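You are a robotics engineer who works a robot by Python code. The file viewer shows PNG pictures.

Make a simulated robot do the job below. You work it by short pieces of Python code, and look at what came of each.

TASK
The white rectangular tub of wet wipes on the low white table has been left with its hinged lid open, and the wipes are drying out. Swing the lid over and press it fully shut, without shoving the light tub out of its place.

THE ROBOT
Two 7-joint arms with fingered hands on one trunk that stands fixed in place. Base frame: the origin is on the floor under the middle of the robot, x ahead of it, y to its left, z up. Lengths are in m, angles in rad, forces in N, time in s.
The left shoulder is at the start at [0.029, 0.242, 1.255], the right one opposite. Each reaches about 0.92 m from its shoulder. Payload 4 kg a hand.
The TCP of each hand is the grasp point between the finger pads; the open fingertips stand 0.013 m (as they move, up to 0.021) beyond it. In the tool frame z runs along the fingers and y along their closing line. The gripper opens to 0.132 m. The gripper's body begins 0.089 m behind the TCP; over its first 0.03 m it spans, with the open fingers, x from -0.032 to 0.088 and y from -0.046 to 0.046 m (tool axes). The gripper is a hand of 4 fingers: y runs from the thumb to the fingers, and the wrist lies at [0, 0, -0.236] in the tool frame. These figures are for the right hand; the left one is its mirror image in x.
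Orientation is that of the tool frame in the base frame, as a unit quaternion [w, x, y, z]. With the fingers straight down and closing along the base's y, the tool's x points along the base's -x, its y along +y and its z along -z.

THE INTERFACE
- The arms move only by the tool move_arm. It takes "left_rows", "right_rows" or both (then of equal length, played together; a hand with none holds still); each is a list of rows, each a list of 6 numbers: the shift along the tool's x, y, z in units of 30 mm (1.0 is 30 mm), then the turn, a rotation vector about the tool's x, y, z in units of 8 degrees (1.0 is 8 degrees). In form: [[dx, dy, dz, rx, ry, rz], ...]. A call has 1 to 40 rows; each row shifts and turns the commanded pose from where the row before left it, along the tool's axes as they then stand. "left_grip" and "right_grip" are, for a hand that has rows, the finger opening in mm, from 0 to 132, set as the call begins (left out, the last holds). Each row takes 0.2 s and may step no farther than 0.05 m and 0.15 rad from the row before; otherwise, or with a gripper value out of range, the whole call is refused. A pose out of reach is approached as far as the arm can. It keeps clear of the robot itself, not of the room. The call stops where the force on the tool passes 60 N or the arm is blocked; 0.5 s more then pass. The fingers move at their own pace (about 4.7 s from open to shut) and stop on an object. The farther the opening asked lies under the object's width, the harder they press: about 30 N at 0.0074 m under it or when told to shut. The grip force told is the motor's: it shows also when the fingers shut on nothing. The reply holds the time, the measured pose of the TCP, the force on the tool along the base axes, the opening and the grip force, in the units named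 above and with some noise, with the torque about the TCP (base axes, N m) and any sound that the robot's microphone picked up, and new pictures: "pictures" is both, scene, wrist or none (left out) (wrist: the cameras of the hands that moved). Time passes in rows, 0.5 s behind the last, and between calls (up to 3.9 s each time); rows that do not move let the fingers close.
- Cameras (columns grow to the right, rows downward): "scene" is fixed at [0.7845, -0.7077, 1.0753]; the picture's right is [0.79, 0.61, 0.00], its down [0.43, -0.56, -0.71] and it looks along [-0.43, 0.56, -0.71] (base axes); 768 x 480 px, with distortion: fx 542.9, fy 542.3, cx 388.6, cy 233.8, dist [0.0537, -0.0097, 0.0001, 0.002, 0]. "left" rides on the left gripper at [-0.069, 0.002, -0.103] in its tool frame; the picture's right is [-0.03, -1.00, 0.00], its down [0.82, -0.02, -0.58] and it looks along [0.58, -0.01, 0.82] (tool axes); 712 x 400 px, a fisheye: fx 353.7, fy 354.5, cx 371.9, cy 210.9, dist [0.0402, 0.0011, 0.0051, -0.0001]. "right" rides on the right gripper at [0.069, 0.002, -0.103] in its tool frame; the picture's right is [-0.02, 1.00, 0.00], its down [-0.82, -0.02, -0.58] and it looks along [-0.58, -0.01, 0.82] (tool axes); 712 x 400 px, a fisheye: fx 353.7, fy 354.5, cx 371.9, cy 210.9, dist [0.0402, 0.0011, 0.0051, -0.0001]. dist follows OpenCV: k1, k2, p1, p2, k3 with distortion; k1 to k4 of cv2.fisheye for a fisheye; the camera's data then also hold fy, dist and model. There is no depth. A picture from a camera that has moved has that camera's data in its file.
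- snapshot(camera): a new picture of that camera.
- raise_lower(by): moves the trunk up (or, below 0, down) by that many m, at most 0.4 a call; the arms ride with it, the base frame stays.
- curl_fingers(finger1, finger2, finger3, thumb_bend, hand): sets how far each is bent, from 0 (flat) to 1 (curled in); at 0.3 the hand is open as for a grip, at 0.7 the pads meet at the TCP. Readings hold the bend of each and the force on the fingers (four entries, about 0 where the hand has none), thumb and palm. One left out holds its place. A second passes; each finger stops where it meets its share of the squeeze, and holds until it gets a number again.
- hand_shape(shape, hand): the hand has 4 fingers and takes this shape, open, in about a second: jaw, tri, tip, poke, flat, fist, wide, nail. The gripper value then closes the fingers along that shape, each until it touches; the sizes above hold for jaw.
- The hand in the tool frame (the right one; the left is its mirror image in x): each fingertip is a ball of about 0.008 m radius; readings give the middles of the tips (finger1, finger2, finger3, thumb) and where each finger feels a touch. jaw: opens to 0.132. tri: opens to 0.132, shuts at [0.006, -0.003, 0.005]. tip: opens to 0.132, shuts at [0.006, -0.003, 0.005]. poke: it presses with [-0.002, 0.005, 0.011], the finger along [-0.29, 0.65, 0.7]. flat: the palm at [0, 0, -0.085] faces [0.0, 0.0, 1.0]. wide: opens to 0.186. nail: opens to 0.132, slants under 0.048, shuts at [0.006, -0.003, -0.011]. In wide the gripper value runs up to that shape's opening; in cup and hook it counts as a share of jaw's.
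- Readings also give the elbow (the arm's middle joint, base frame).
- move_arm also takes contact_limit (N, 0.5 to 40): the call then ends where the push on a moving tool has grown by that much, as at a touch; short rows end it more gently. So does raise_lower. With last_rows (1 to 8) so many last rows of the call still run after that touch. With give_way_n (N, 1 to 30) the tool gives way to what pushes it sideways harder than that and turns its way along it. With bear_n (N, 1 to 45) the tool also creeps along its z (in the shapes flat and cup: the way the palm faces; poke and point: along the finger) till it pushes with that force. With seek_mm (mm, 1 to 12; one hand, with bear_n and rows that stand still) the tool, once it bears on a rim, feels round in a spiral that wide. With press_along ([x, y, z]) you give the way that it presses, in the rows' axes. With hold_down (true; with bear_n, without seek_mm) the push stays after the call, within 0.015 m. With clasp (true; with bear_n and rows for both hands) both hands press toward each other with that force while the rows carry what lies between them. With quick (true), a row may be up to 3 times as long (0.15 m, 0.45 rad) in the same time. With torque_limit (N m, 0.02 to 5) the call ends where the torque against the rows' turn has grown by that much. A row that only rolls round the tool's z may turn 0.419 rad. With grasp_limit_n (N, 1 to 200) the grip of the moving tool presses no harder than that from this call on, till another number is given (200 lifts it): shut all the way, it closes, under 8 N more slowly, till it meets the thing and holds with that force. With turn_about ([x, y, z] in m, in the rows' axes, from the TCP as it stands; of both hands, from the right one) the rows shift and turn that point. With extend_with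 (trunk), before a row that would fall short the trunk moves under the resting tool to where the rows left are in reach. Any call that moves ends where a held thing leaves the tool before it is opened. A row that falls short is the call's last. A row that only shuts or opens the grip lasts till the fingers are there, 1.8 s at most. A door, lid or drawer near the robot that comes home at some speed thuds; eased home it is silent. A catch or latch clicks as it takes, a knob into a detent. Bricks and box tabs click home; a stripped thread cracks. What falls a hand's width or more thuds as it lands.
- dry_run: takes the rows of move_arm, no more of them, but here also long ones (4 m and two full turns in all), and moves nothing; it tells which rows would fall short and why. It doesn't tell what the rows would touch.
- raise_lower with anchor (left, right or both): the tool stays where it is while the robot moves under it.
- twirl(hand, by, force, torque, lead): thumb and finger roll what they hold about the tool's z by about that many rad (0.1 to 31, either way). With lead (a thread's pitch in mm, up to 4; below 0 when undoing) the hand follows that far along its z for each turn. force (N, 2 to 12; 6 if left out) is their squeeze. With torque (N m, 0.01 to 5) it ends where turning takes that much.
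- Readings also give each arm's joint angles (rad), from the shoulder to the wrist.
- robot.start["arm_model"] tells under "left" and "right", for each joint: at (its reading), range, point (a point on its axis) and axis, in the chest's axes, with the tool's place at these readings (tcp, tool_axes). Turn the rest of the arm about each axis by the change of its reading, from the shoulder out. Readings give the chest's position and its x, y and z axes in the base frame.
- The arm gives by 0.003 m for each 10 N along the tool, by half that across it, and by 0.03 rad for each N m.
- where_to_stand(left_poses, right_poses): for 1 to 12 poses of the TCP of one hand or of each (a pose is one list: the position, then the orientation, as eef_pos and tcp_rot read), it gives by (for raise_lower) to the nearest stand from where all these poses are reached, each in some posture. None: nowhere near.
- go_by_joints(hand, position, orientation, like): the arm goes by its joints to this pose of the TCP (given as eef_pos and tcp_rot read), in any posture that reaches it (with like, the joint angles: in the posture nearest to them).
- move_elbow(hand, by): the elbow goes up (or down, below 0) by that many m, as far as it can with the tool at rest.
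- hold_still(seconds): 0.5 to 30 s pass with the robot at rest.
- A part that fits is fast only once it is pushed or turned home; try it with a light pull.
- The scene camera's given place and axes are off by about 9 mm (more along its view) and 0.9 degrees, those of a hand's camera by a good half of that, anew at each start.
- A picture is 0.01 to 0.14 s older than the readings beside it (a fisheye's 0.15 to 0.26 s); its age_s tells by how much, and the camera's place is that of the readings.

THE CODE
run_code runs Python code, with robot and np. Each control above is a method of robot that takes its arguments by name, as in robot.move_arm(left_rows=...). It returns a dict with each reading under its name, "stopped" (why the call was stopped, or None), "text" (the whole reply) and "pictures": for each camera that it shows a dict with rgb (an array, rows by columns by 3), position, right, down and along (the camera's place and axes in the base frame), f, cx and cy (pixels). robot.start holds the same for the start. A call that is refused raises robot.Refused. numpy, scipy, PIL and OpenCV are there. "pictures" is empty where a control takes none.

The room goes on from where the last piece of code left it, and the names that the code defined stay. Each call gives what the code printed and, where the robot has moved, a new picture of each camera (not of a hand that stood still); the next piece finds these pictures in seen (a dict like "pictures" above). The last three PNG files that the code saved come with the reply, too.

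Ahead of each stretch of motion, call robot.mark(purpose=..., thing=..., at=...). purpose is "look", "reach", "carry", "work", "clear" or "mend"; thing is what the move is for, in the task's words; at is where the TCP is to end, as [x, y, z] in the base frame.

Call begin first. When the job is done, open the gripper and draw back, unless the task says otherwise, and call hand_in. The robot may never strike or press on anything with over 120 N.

Request:
begin()

```text
The code runs in /workdir/runs/start0.
clock: 0.0
left_eef_pos: [0.327, -0.0107, 0.6621]
left_tcp_rot: [0.0, 0.0, 1.0, 0.0]
left_contact_force: [-0.1, 0.5, 0.5]
left_wrist_torque: [0.02, 0.03, -0.01]
left_width: 0.1319
left_finger_force: 0.1
left_shape: jaw
left_bend: [0.3, 0.3, 0.3, 0.3]
left_finger forces: [0.0, 0.1, 0.0, 0.0, 0.0, 0.0]
left_fingertips: [[-0.018, 0.0742, 0.005], [0.0178, 0.0735, 0.0053], [0.018, -0.0735, 0.0047], [-0.0181, -0.0751, 0.0051]]
left_joint angles: [0.061, -0.11, -0.635, 1.56, -0.073, -1.648, 2.206]
left_elbow: [0.0614, 0.1849, 0.9051]
right_eef_pos: [0.3273, -0.338, 0.6312]
right_tcp_rot: [0.0, -0.001, 1.0, 0.0]
right_contact_force: [-0.2, 0.0, 0.7]
right_wrist_torque: [0.01, -0.01, -0.02]
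right_width: 0.1319
right_finger_force: 0.1
right_shape: jaw
right_bend: [0.3, 0.3, 0.3, 0.3]
right_finger forces: [0.1, 0.1, 0.0, 0.0, 0.1, 0.0]
right_fingertips: [[0.0192, 0.0743, 0.0051], [-0.0177, 0.0732, 0.005], [-0.018, -0.0749, 0.0049], [0.018, -0.0742, 0.0047]]
right_joint angles: [-0.012, 0.716, -0.496, 1.696, 0.609, -1.312, -1.101]
right_elbow: [0.0418, -0.4657, 0.9767]
trunk travel left (down, up): [-0.481, 0.274]
chest position: [0.0087, 0.0001, 1.254]
chest axes: [[0.9994, 0.0, -0.0348], [0.0, 1.0, 0.0], [0.0348, 0.0, 0.9994]]
at 0 s; pictures: scene, right, left
```

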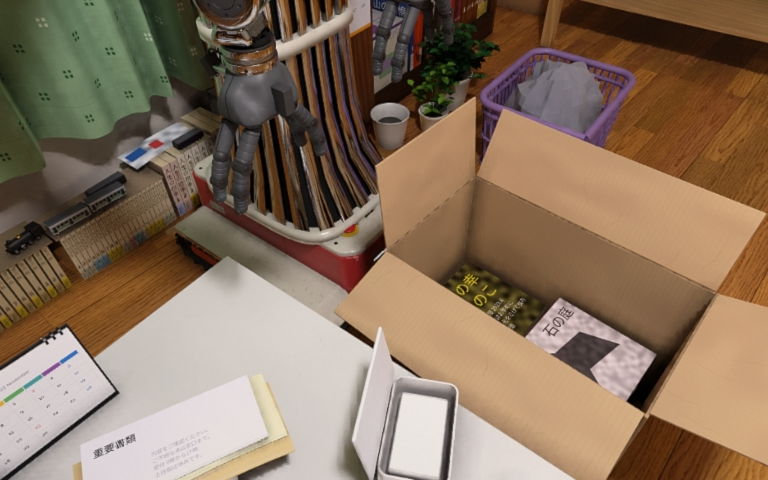

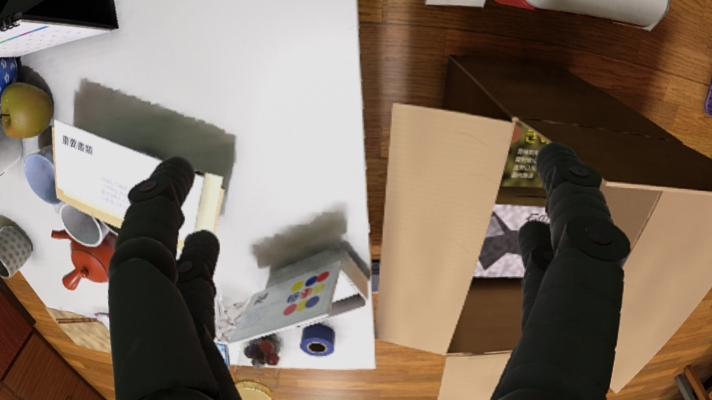

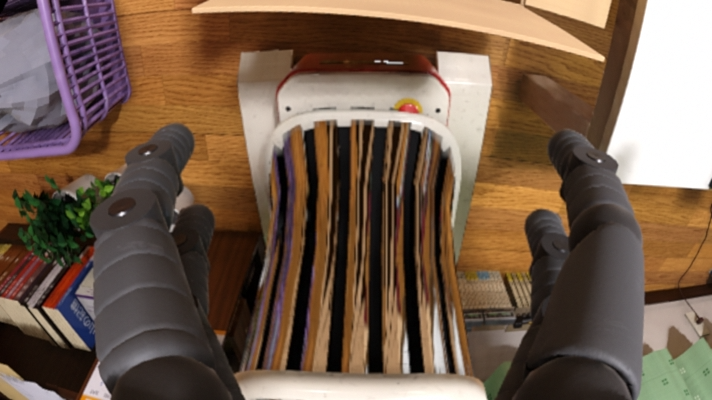

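```python
from PIL import Image
import cv2, json
S=robot.start
print(S.keys())
for k,p in S['pictures'].items():
    print(k,{a:(b if a!='rgb' else b.shape) for a,b in p.items()})
print(json.dumps(S['arm_model'],default=str))
P0=S['pictures']
def crop(p,box,s,name,rot=False):
    im=Image.fromarray(p['rgb'] if isinstance(p,dict) else p).crop(box)
    im=im.resize((int(im.width*s),int(im.height*s)),Image.BICUBIC)
    if rot: im=im.rotate(180)
    im.save(name)
crop(P0['scene'],(320,310,500,480),6,'a.png')
crop(P0['right'],(200,200,400,380),5,'b.png')
```

```text
dict_keys(['stopped', 'text', 'clock', 'left_eef_pos', 'left_tcp_rot', 'left_contact_force', 'left_wrist_torque', 'left_width', 'left_finger_force', 'left_shape', 'left_bend', 'left_finger forces', 'left_fingertips', 'left_joint angles', 'left_elbow', 'right_eef_pos', 'right_tcp_rot', 'right_contact_force', 'right_wrist_torque', 'right_width', 'right_finger_force', 'right_shape', 'right_bend', 'right_finger forces', 'right_fingertips', 'right_joint angles', 'right_elbow', 'trunk travel left (down, up)', 'chest position', 'chest axes', 'pictures', 'arm_model'])
scene {'position': array([ 0.7845, -0.7077,  1.0753]), 'right': array([0.7907, 0.6122, 0.    ]), 'down': array([ 0.4336, -0.56  , -0.706 ]), 'along': array([-0.4322,  0.5582, -0.7082]), 'f': 542.9, 'cx': 388.6, 'cy': 233.8, 'fy': 542.3, 'dist': array([ 0.0537, -0.0097,  0.0001,  0.002 ,  0.    ]), 'model': 'radial', 'age_s': 0.089, 'rgb': (480, 768, 3)}
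right {'position': array([ 0.2572, -0.3356,  0.736 ]), 'right': array([ 2.490e-02,  9.997e-01, -1.000e-04]), 'down': array([ 0.8163, -0.0203,  0.5771]), 'along': array([ 0.577 , -0.0145, -0.8166]), 'f': 353.7, 'cx': 371.9, 'cy': 210.9, 'fy': 354.5, 'dist': array([ 0.0402,  0.0011,  0.0051, -0.0001]), 'model': 'fisheye', 'age_s': 0.158, 'rgb': (400, 712, 3)}
left {'position': array([ 0.3954, -0.0086,  0.7667]), 'right': array([ 2.710e-02, -9.997e-01,  7.000e-04]), 'down': array([-0.8162, -0.0217,  0.5773]), 'along': array([-0.5771, -0.0163, -0.8165]), 'f': 353.7, 'cx': 371.9, 'cy': 210.9, 'fy': 354.5, 'dist': array([ 0.0402,  0.0011,  0.0051, -0.0001]), 'model': 'fisheye', 'age_s': 0.222, 'rgb': (400, 712, 3)}
{"left": {"at": [0.06109, -0.10996, -0.63617, 1.56102, -0.07261, -1.64777, 2.20592], "range": [[-1.15192, 2.96706], [-0.40143, 2.56563], [-2.56563, 2.56563], [0.03491, 2.51327], [-2.86234, 2.86234], [-2.00713, 2.00713], [-3.00197, 3.00197]], "point": [[0.0194, 0.1705, 0.0015], [0.0194, 0.2425, 0.0015], [0.0259, 0.2308, -0.1038], [0.0657, 0.1854, -0.3458], [0.1508, 0.1204, -0.3655], [0.3283, -0.0109, -0.3422], [0.3302, -0.0109, -0.3972]], "axis": [[0.0, -1.0, 0.0], [0.9981, 0.0, 0.0615], [-0.0611, 0.1098, 0.9921], [-0.5984, -0.7996, 0.0516], [-0.7994, 0.5915, -0.1048], [-0.5929, -0.805, -0.0205], [-0.0348, 0.0001, 0.9994]], "slides": [false, false, false, false, false, false, false], "tcp": [0.3365, -0.0109, -0.5784], "tool_axes": [[-0.9994, -0.0001, -0.0348], [-0.0001, 1.0, -0.0001], [0.0348, -0.0001, -0.9994]]}, "right": {"at": [-0.01309, 0.71489, -0.49515, 1.69681, 0.60895, -1.31319, -1.10043], "range": [[-1.15192, 2.96706], [-0.40143, 2.56563], [-2.56563, 2.56563], [0.03491, 2.51327], [-2.86234, 2.86234], [-2.00713, 2.00713], [-3.00197, 3.00197]], "point": [[0.0194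, -0.1704, 0.0015], [0.0194, -0.2423, 0.0015], [0.0184, -0.3119, -0.0786], [0.0431, -0.4631, -0.2754], [0.137, -0.436, -0.3233], [0.3302, -0.3387, -0.3732], [0.3321, -0.3387, -0.4282]], "axis": [[0.0, -1.0, 0.0], [-0.9999, 0.0, 0.0126], [-0.0095, -0.6556, -0.755], [0.4824, -0.6644, 0.5708], [0.8702, 0.4383, -0.2251], [0.4532, -0.8912, 0.0165], [0.0347, -0.0009, -0.9994]], "slides": [false, false, false, false, false, false, false], "tcp": [0.3384, -0.3389, -0.6094], "tool_axes": [[-0.9994, -0.0004, -0.0347], [-0.0004, 1.0, -0.0009], [0.0347, -0.0009, -0.9994]]}}
at 0 s; pictures: a.png, b.png
```

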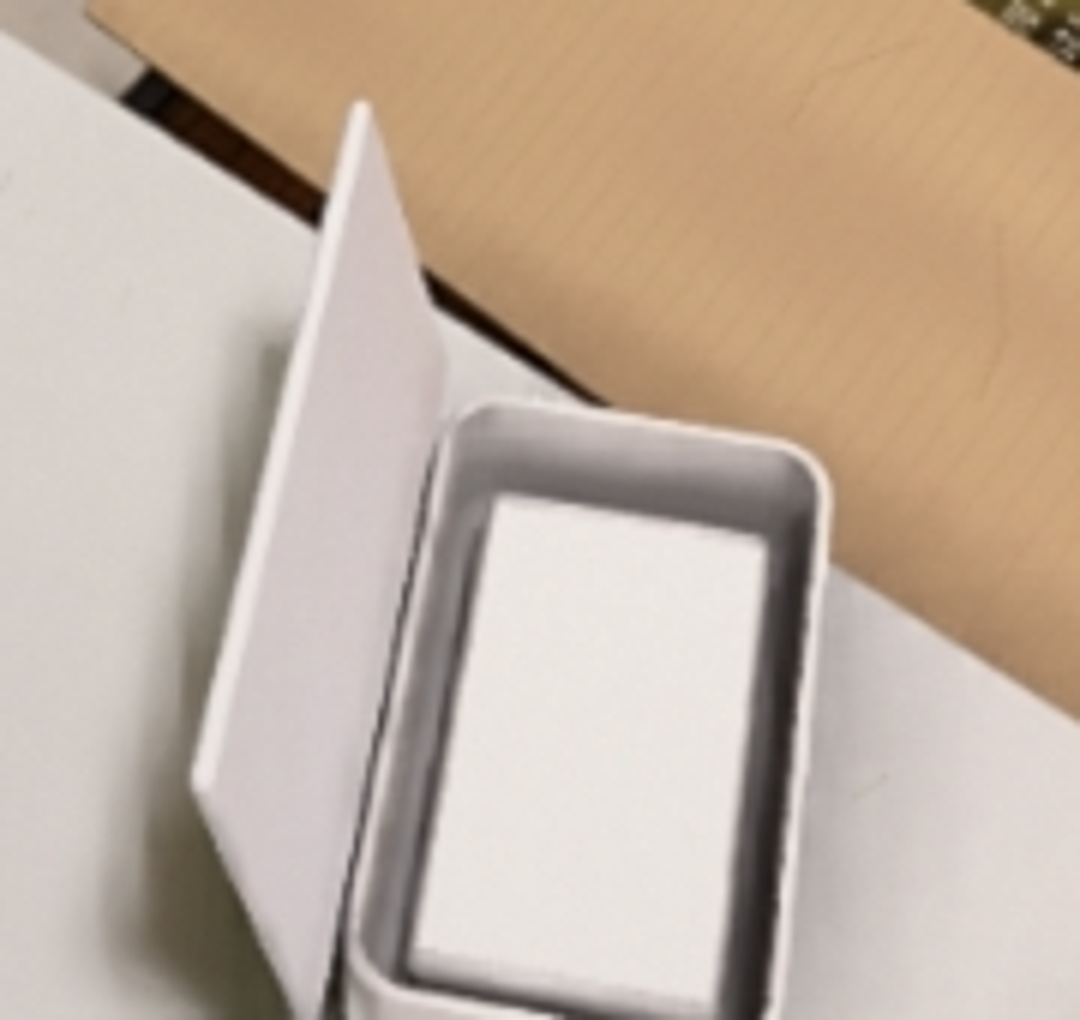

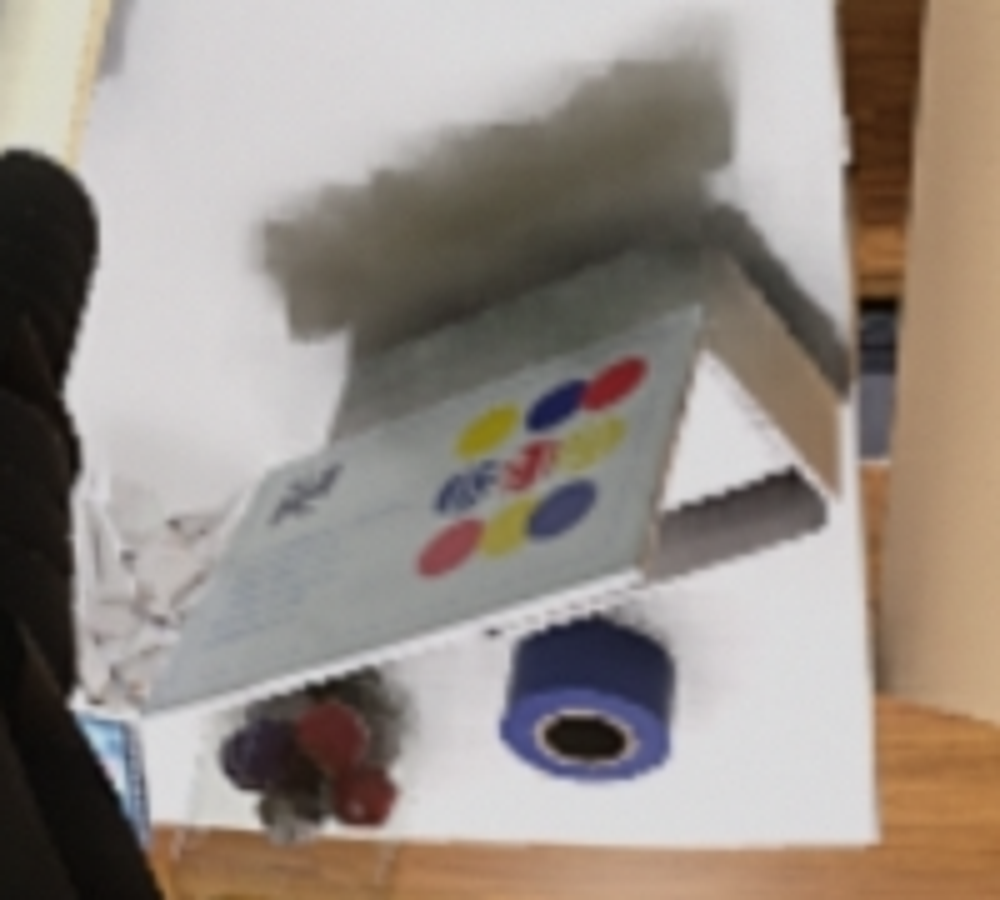

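```python
def ray(p,u,v):
    K=np.array([[p['f'],0,p['cx']],[0,p.get('fy',p['f']),p['cy']],[0,0,1.]])
    pt=np.array([[[u,v]]],float)
    if p['model']=='fisheye': n=cv2.fisheye.undistortPoints(pt,K,np.array(p['dist'],float))[0,0]
    else: n=cv2.undistortPoints(pt,K,np.array(p['dist'],float))[0,0]
    d=n[0]*np.array(p['right'])+n[1]*np.array(p['down'])+np.array(p['along'])
    return np.array(p['position']),d/np.linalg.norm(d)
def proj(p,X):
    X=np.atleast_2d(np.array(X,float))-p['position']
    C=np.stack([X@p['right'],X@p['down'],X@p['along']],1)
    K=np.array([[p['f'],0,p['cx']],[0,p.get('fy',p['f']),p['cy']],[0,0,1.]])
    if p['model']=='fisheye': uv,_=cv2.fisheye.projectPoints(C[None],np.zeros(3),np.zeros(3),K,np.array(p['dist'],float))
    else: uv,_=cv2.projectPoints(C,np.zeros(3),np.zeros(3),K,np.array(p['dist'],float))
    return uv.reshape(-1,2)
def tri(*rs):
    A=np.zeros((3,3));b=np.zeros(3)
    for o,d in rs:
        M=np.eye(3)-np.outer(d,d);A+=M;b+=M@o
    X=np.linalg.solve(A,b)
    return X,[float(np.linalg.norm(np.cross(X-o,d))) for o,d in rs]
def atz(p,u,v,z):
    o,d=ray(p,u,v);return o+d*(z-o[2])/d[2]
np.set_printoptions(precision=4,suppress=True)
sc,rc=P0['scene'],P0['right']
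fa=lambda x,y:(320+x/6-.5,310+y/6-.5)
fb=lambda x,y:(200+x/5-.5,200+y/5-.5)
for n,a,b in [('topL',(361,103),(640,578)),('topR',(200,778),(145,718)),('lidbotL',(447,370),(703,305)),('frontL',(835,450),(838,510))]:
    print(n,tri(ray(sc,*fa(*a)),ray(rc,*fb(*b))))
# table corner
print('table corner', tri(ray(sc,227,257),ray(P0['left'],603,181)))
for z in (0.3,0.32,0.35,0.38,0.4):
    print(z,atz(sc,227,257,z),atz(sc,572,478,z),atz(rc,357,0,z),atz(rc,375,368,z))
crop(P0['right'],(0,0,712,400),2,'a.png',rot=True)
crop(P0['scene'],(0,0,768,480),2,'b.png')
```

```text
topL (array([ 0.5352, -0.3936,  0.5141]), [0.007621036076863923, 0.007621036076863906])
topR (array([ 0.6018, -0.5229,  0.5108]), [0.007311259960526897, 0.007311259960526945])
lidbotL (array([ 0.5525, -0.3875,  0.4169]), [0.006129180127754525, 0.006129180127754518])
frontL (array([ 0.6317, -0.354 ,  0.418 ]), [0.002848115477434092, 0.002848115477434071])
table corner (array([ 0.1666, -0.3677,  0.3622]), [0.006441025445629117, 0.006441025445628996])
0.3 [ 0.1036 -0.3374  0.3   ] [ 0.8012 -0.3179  0.3   ] [ 0.2692 -0.3531  0.3   ] [ 1.026  -0.3474  0.3   ]
0.32 [ 0.1212 -0.3469  0.32  ] [ 0.8008 -0.3279  0.32  ] [ 0.2686 -0.3523  0.32  ] [ 0.9908 -0.3469  0.32  ]
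0.35 [ 0.1475 -0.3613  0.35  ] [ 0.8001 -0.343   0.35  ] [ 0.2678 -0.3511  0.35  ] [ 0.9379 -0.346   0.35  ]
0.38 [ 0.1739 -0.3756  0.38  ] [ 0.7995 -0.3581  0.38  ] [ 0.267  -0.3499  0.38  ] [ 0.885  -0.3452  0.38  ]
0.4 [ 0.1914 -0.3851  0.4   ] [ 0.799  -0.3682  0.4   ] [ 0.2664 -0.3491  0.4   ] [ 0.8497 -0.3447  0.4   ]
at 0 s; pictures: a.png, b.png
```

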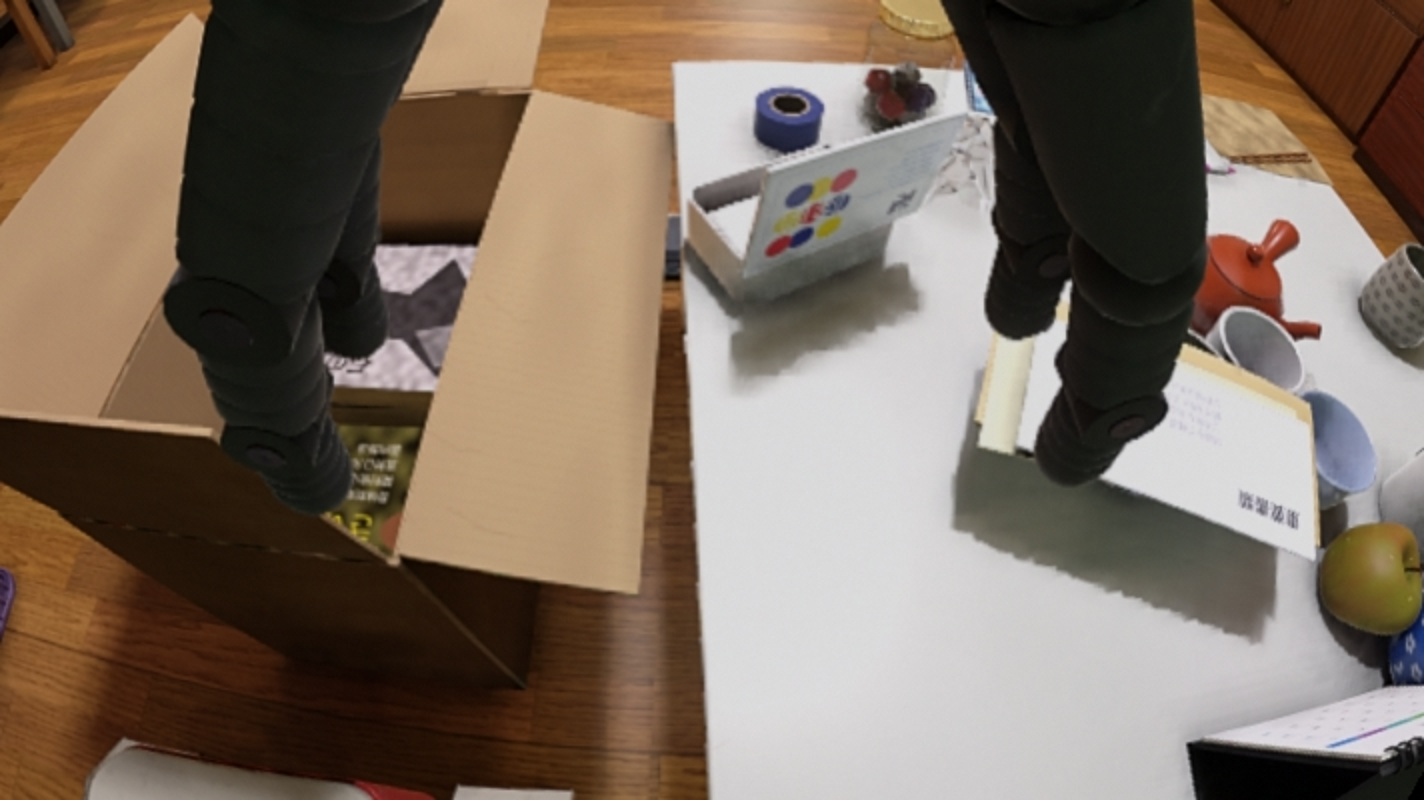

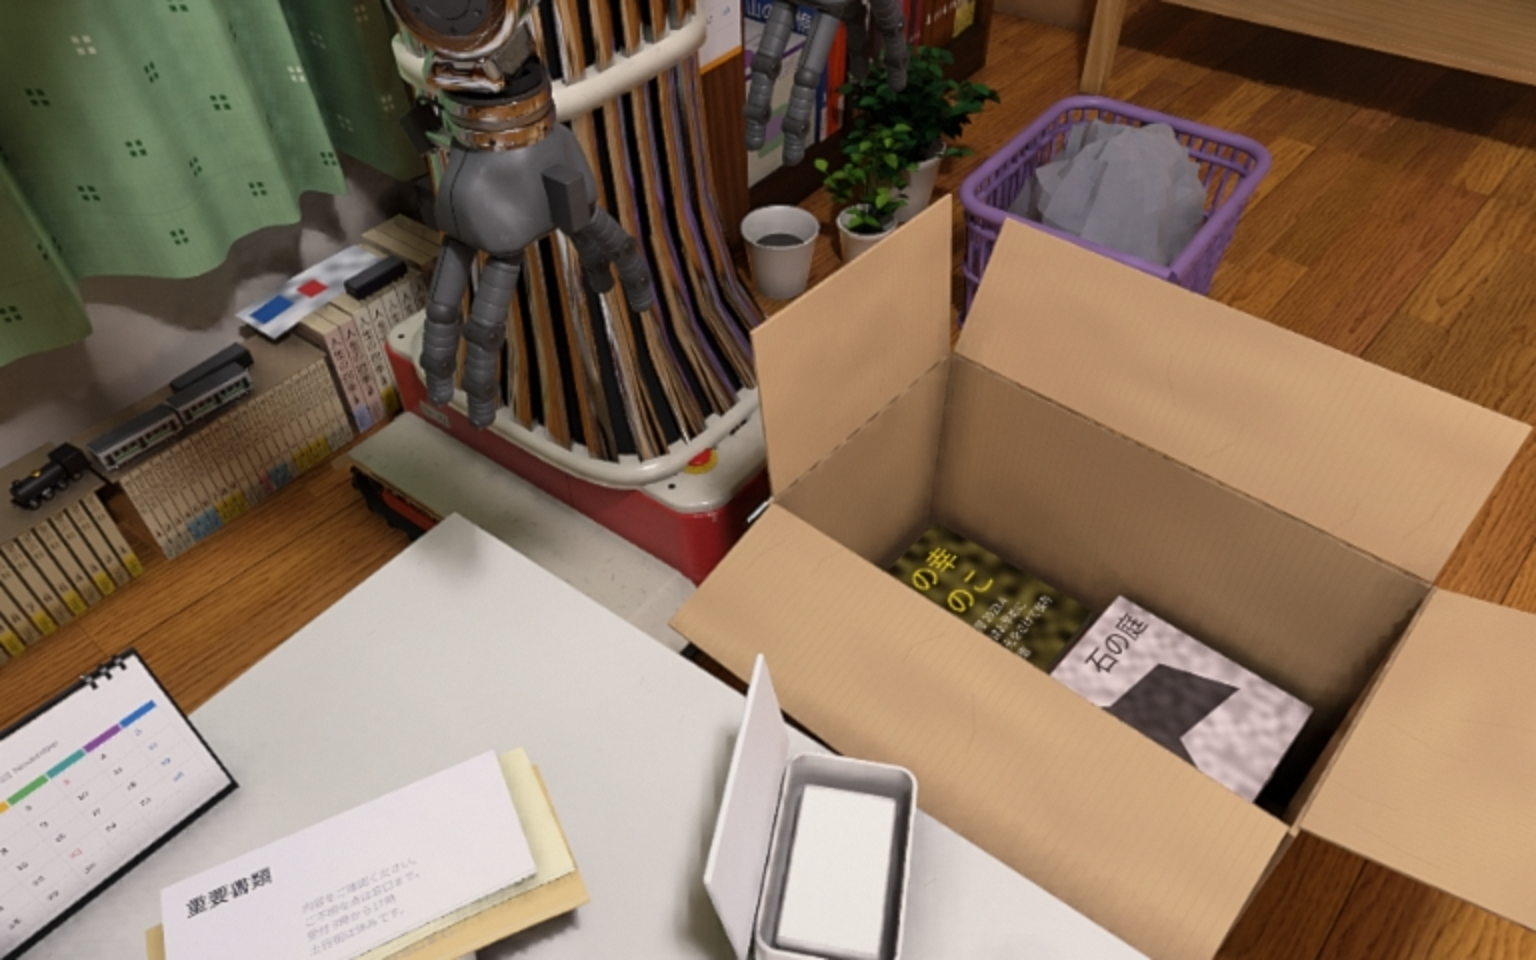

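```python
def avg(cam,n=4):
    ps=[robot.snapshot(camera=cam)['pictures'][cam] for _ in range(n)]
    p=dict(ps[0]); p['rgb']=np.mean([q['rgb'].astype(float) for q in ps],0).round().astype(np.uint8)
    for k in ('position','right','down','along'): p[k]=np.mean([q[k] for q in ps],0)
    return p
A0={c:avg(c,3) for c in ('scene','right','left')}
from PIL import ImageDraw
def gcrop(p,box,s,name,step=10,gamma=1.0,pts=None,lines=None):
    a=(p['rgb']/255.)**gamma*255
    im=Image.fromarray(a.astype(np.uint8)).crop(box)
    im=im.resize((int(im.width*s),int(im.height*s)),Image.BICUBIC)
    d=ImageDraw.Draw(im)
    T=lambda u,v:((u+.5-box[0])*s,(v+.5-box[1])*s)
    if step:
        for u in range(-(-box[0]//step)*step,box[2],step):
            x=T(u,0)[0]; d.line([x,0,x,8],fill=(255,0,0)); d.text((x+2,8),str(u),fill=(255,0,0))
        for v in range(-(-box[1]//step)*step,box[3],step):
            y=T(0,v)[1]; d.line([0,y,8,y],fill=(255,0,0)); d.text((10,y-5),str(v),fill=(255,0,0))
    if pts is not None:
        for q in pts:
            x,y=T(q[0],q[1]); r=q[2]*s if len(q)>2 else 3
            d.ellipse([x-r,y-r,x+r,y+r],outline=(0,255,0))
    if lines is not None:
        for L in lines: d.line([T(*q) for q in L],fill=(255,0,0))
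    im.save(name); return im
from scipy.spatial.transform import Rotation as Rot
def Rq(q): return Rot.from_quat([q[1],q[2],q[3],q[0]]).as_matrix()
def qR(R): 
    q=Rot.from_matrix(R).as_quat(); return [float(q[3]),float(q[0]),float(q[1]),float(q[2])]
def tips(r,h): return np.array(r[h+'_eef_pos'])+np.array(r[h+'_fingertips'])@Rq(r[h+'_tcp_rot']).T
def circ(p,X,r=0.008):
    uv=proj(p,X); d=np.linalg.norm(X-p['position'],axis=1)
    return [(u,v,p['f']*r/dd) for (u,v),dd in zip(uv,d)]
TR,TL=tips(S,'right'),tips(S,'left')
gcrop(A0['scene'],(200,0,480,230),5,'a.png',gamma=.7,pts=circ(A0['scene'],np.vstack([TR,TL])))
gcrop(A0['right'],(100,100,660,320),2.5,'b.png',step=20,gamma=.6,pts=circ(A0['right'],TR))
gcrop(A0['left'],(100,100,660,320),2.5,'c.png',step=20,gamma=.8,pts=circ(A0['left'],TL))
print(circ(A0['scene'],np.vstack([TR,TL])),circ(A0['right'],TR),circ(A0['left'],TL))
```

```text
[(np.float64(314.6405479427182), np.float64(136.5662867914303), np.float64(5.48945555337691)), (np.float64(333.59731245992043), np.float64(146.3582973722784), np.float64(5.6487597950722455)), (np.float64(253.76534476339796), np.float64(202.6843294844452), np.float64(6.260433331228063)), (np.float64(234.51838106353114), np.float64(190.63404879864837), np.float64(6.055662658223648)), (np.float64(463.16569832328565), np.float64(38.66111695402304), np.float64(4.426307465206579)), (np.float64(445.0586459999071), np.float64(33.14396447022128), np.float64(4.354705984987564)), (np.float64(392.3812026720232), np.float64(66.81915014673135), np.float64(4.888050809004604)), (np.float64(410.48748411134864), np.float64(74.61347299595326), np.float64(4.9991009792804775))] [(np.float64(568.8681929664789), np.float64(147.57369179889173), np.float64(20.100065457224677)), (np.float64(544.2649002796845), np.float64(226.86767661608016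), np.float64(17.983640504622855)), (np.float64(198.1269243776271), np.float64(234.80589573213646), np.float64(17.619115721409653)), (np.float64(173.15426244661472), np.float64(160.67498916298263), np.float64(19.718010732606253))] [(np.float64(173.25548157885027), np.float64(146.7202185114328), np.float64(20.13415792664737)), (np.float64(196.92164404752899), np.float64(223.64291530670033), np.float64(18.03852068531231)), (np.float64(543.2975981426696), np.float64(232.17683094546183), np.float64(17.850745938200934)), (np.float64(572.5156662536642), np.float64(156.21106186866857), np.float64(19.751215714675332))]
at 0 s; pictures: a.png, b.png, c.png
```

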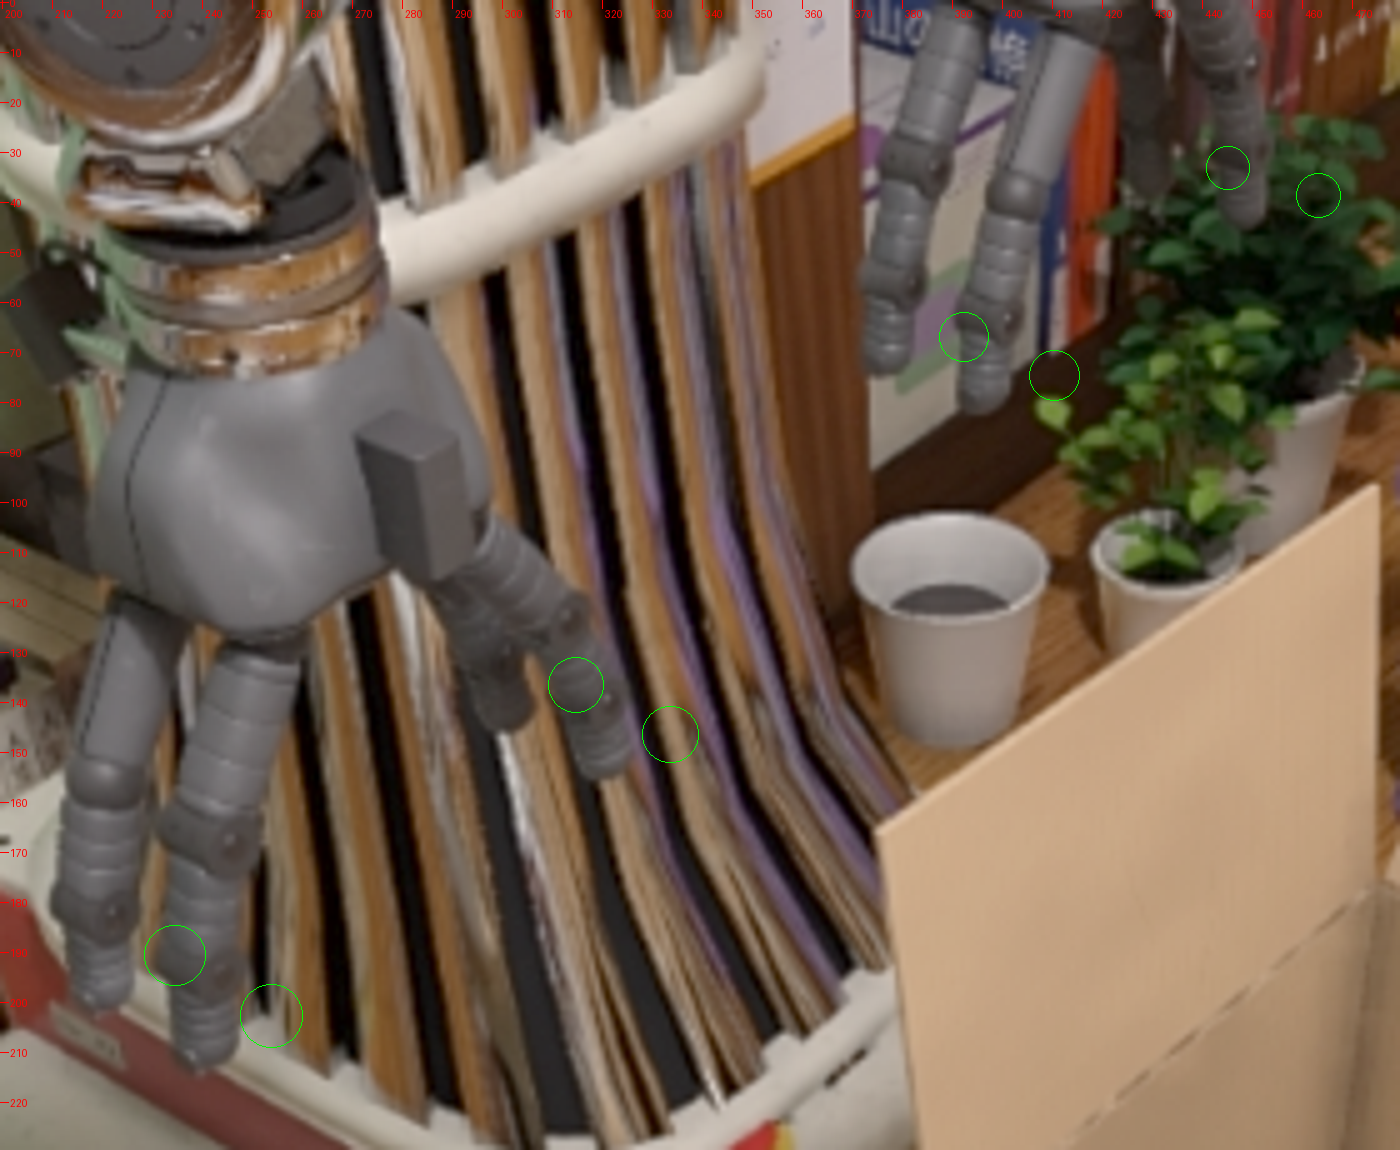

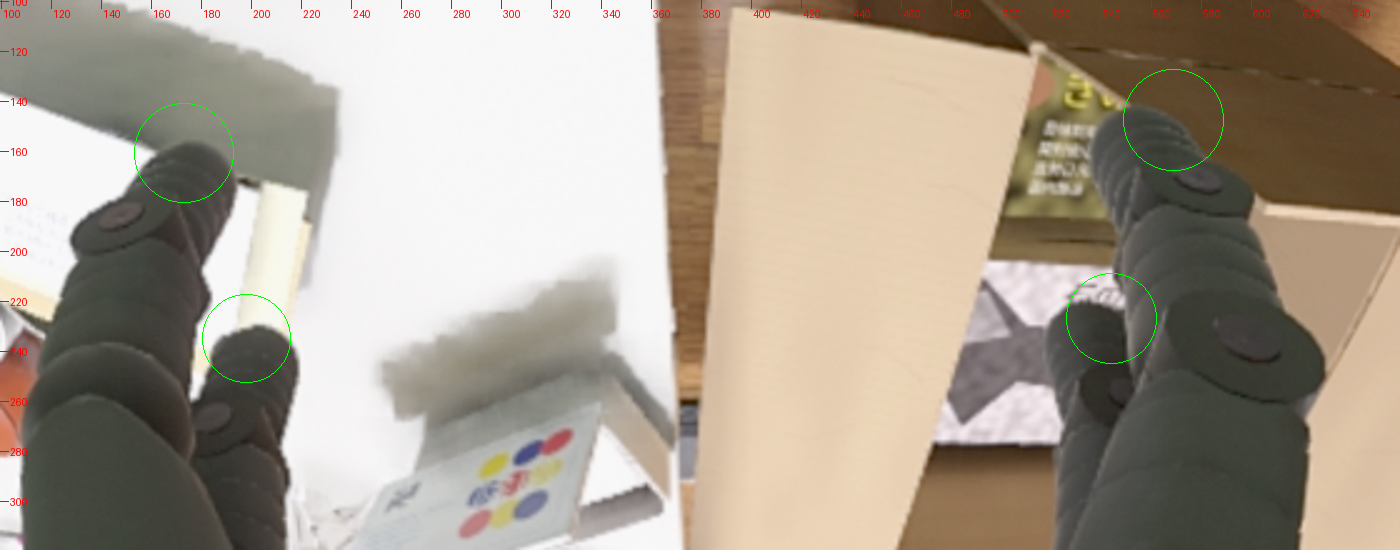

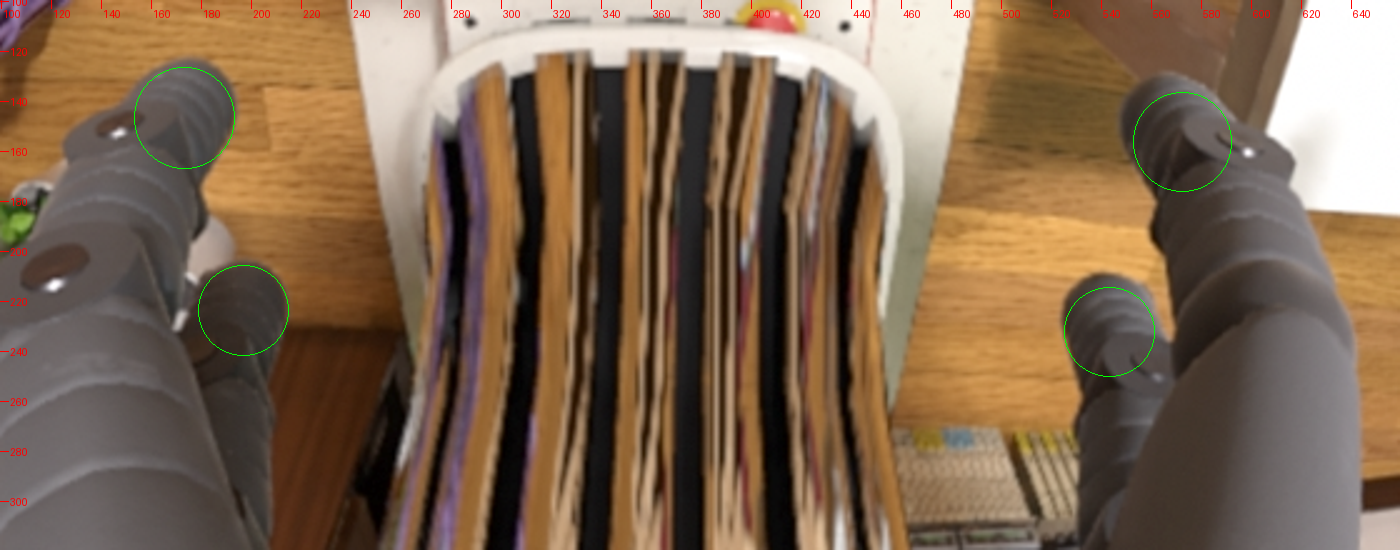

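```python
gcrop(A0['scene'],(320,230,600,480),5,'a.png',gamma=1.2)
gcrop(A0['right'],(200,220,400,380),7,'b.png',gamma=1.5)
gcrop(A0['right'],(340,30,712,400),3.5,'c.png',step=20,gamma=.8)
```

```text
at 0 s; pictures: a.png, b.png, c.png
```

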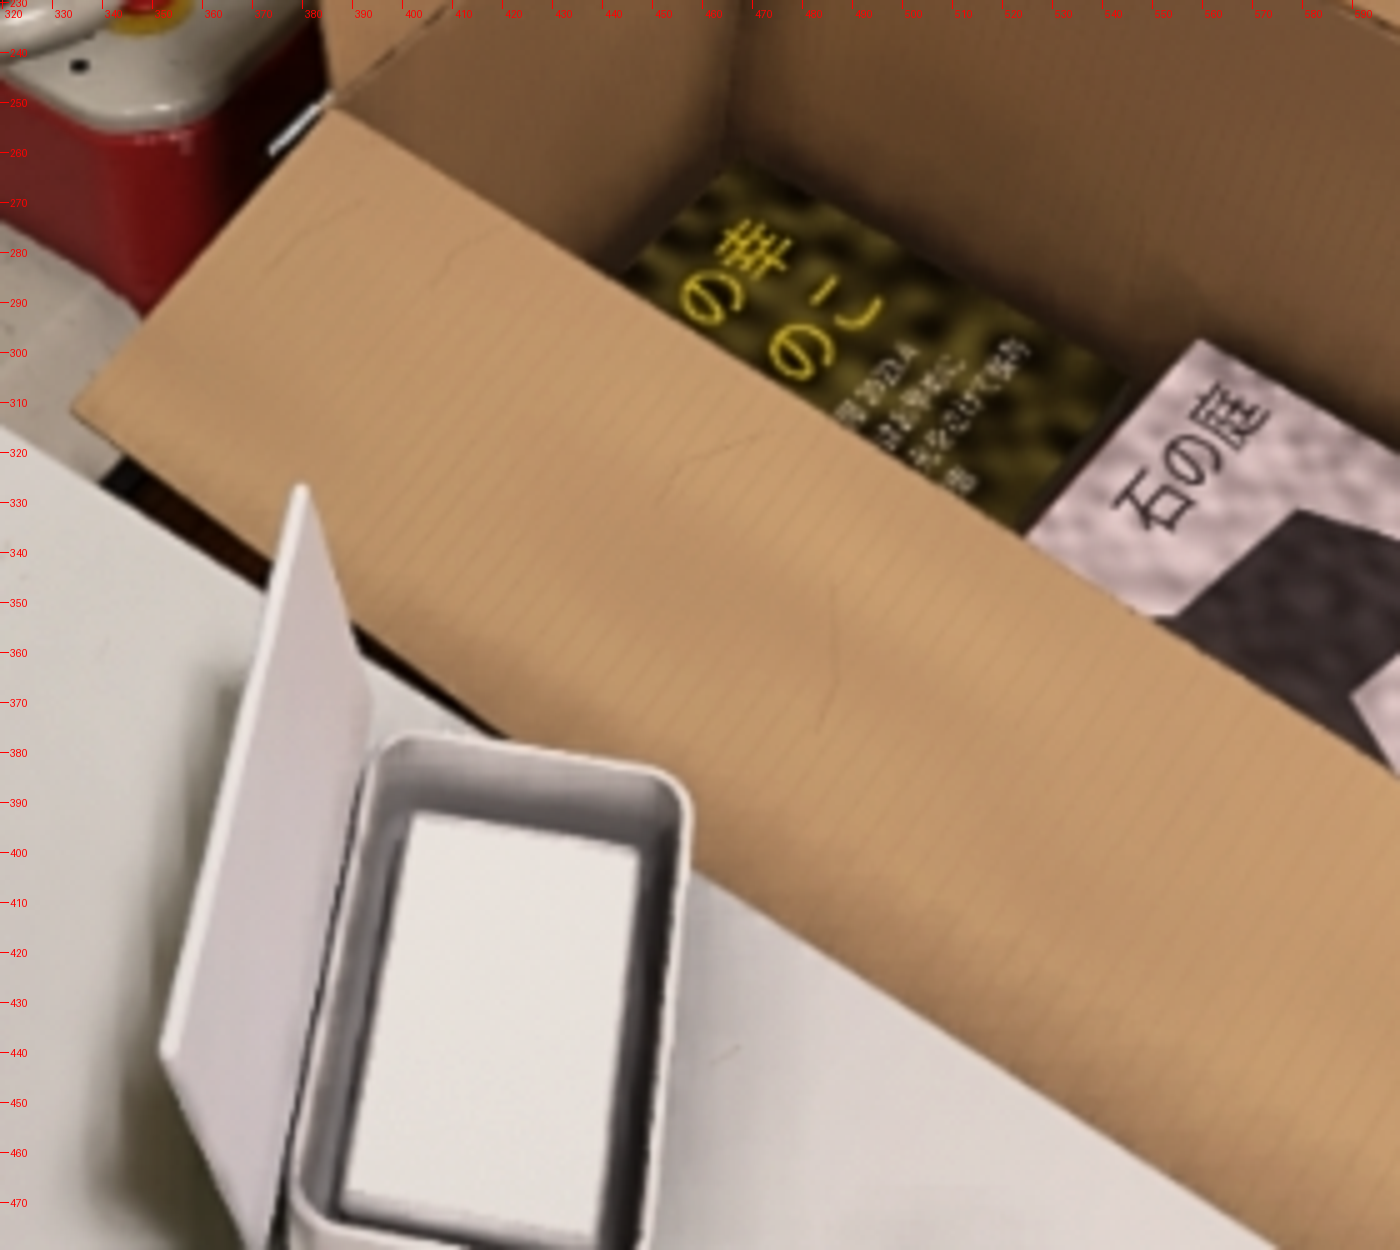

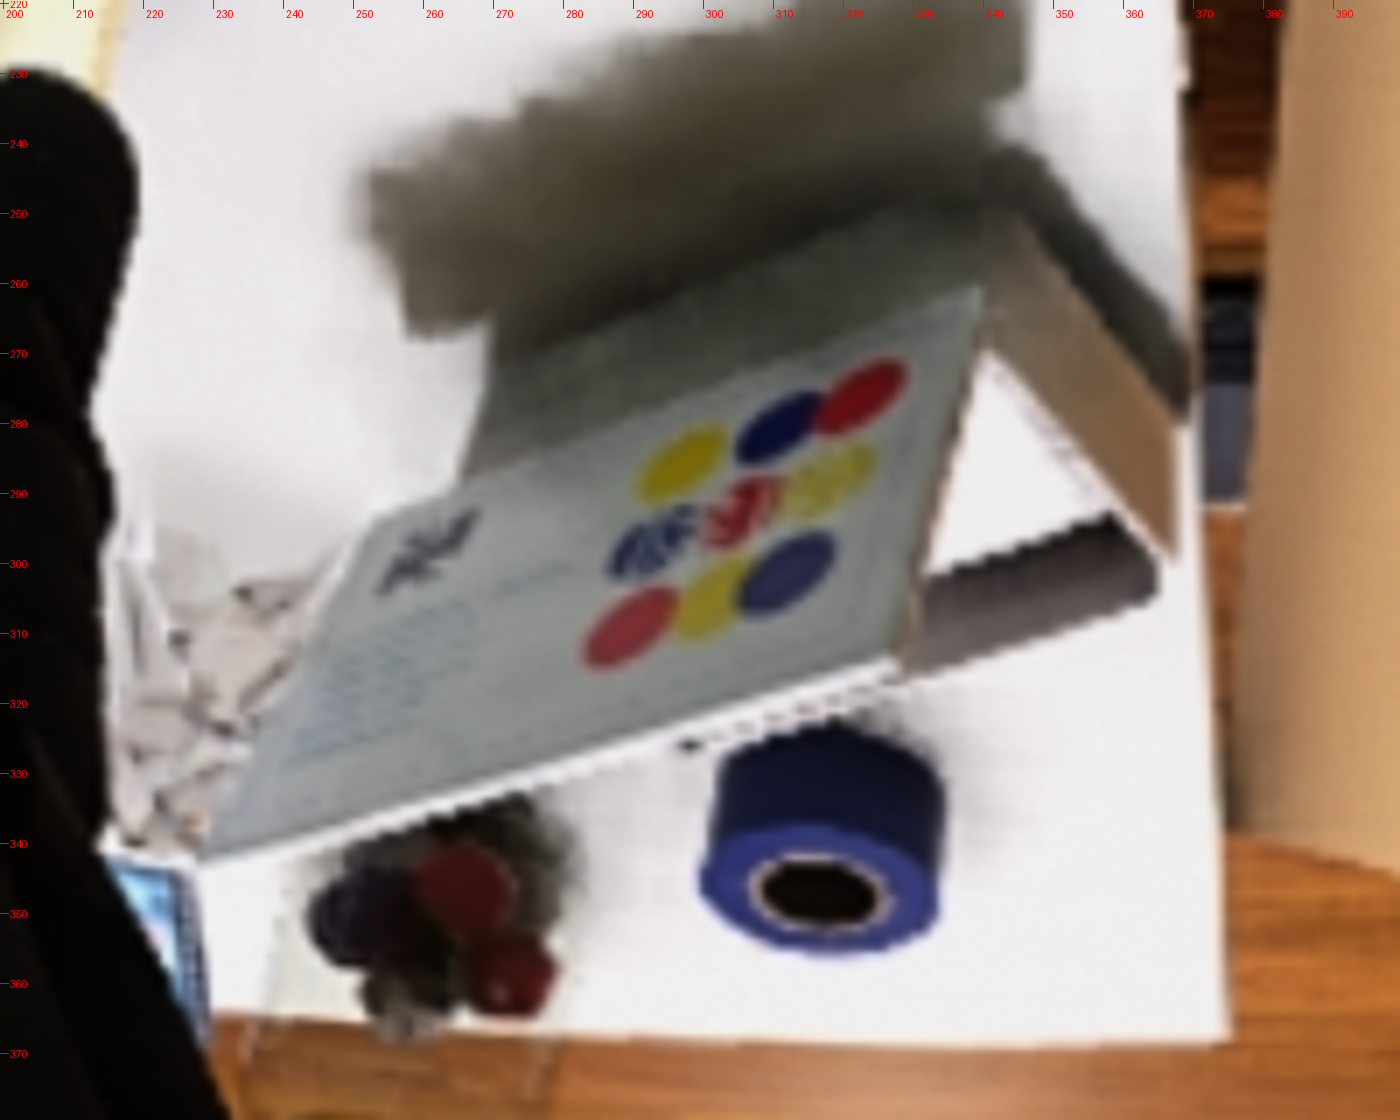

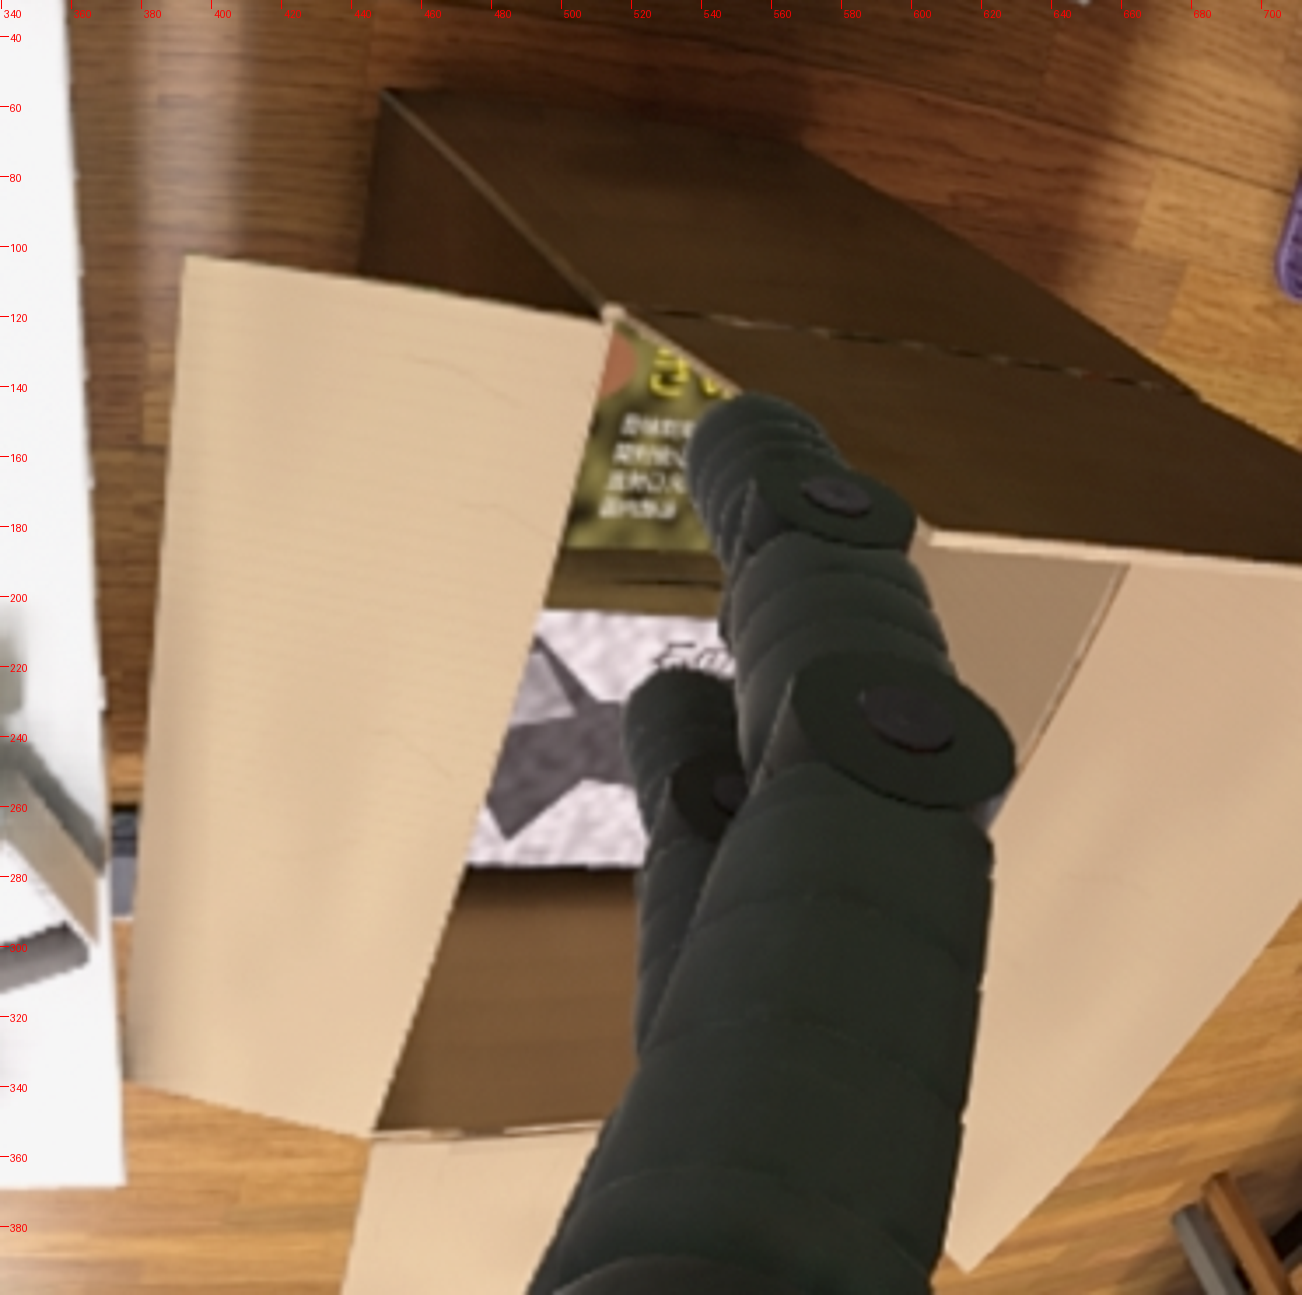

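```python
gcrop(A0['scene'],(40,240,320,480),5,'a.png',gamma=1.2)
gcrop(A0['right'],(0,0,260,260),5,'b.png',gamma=1.5)
gcrop(A0['left'],(380,0,712,220),4,'c.png',step=20,gamma=1)
```

```text
at 0 s; pictures: a.png, b.png, c.png
```

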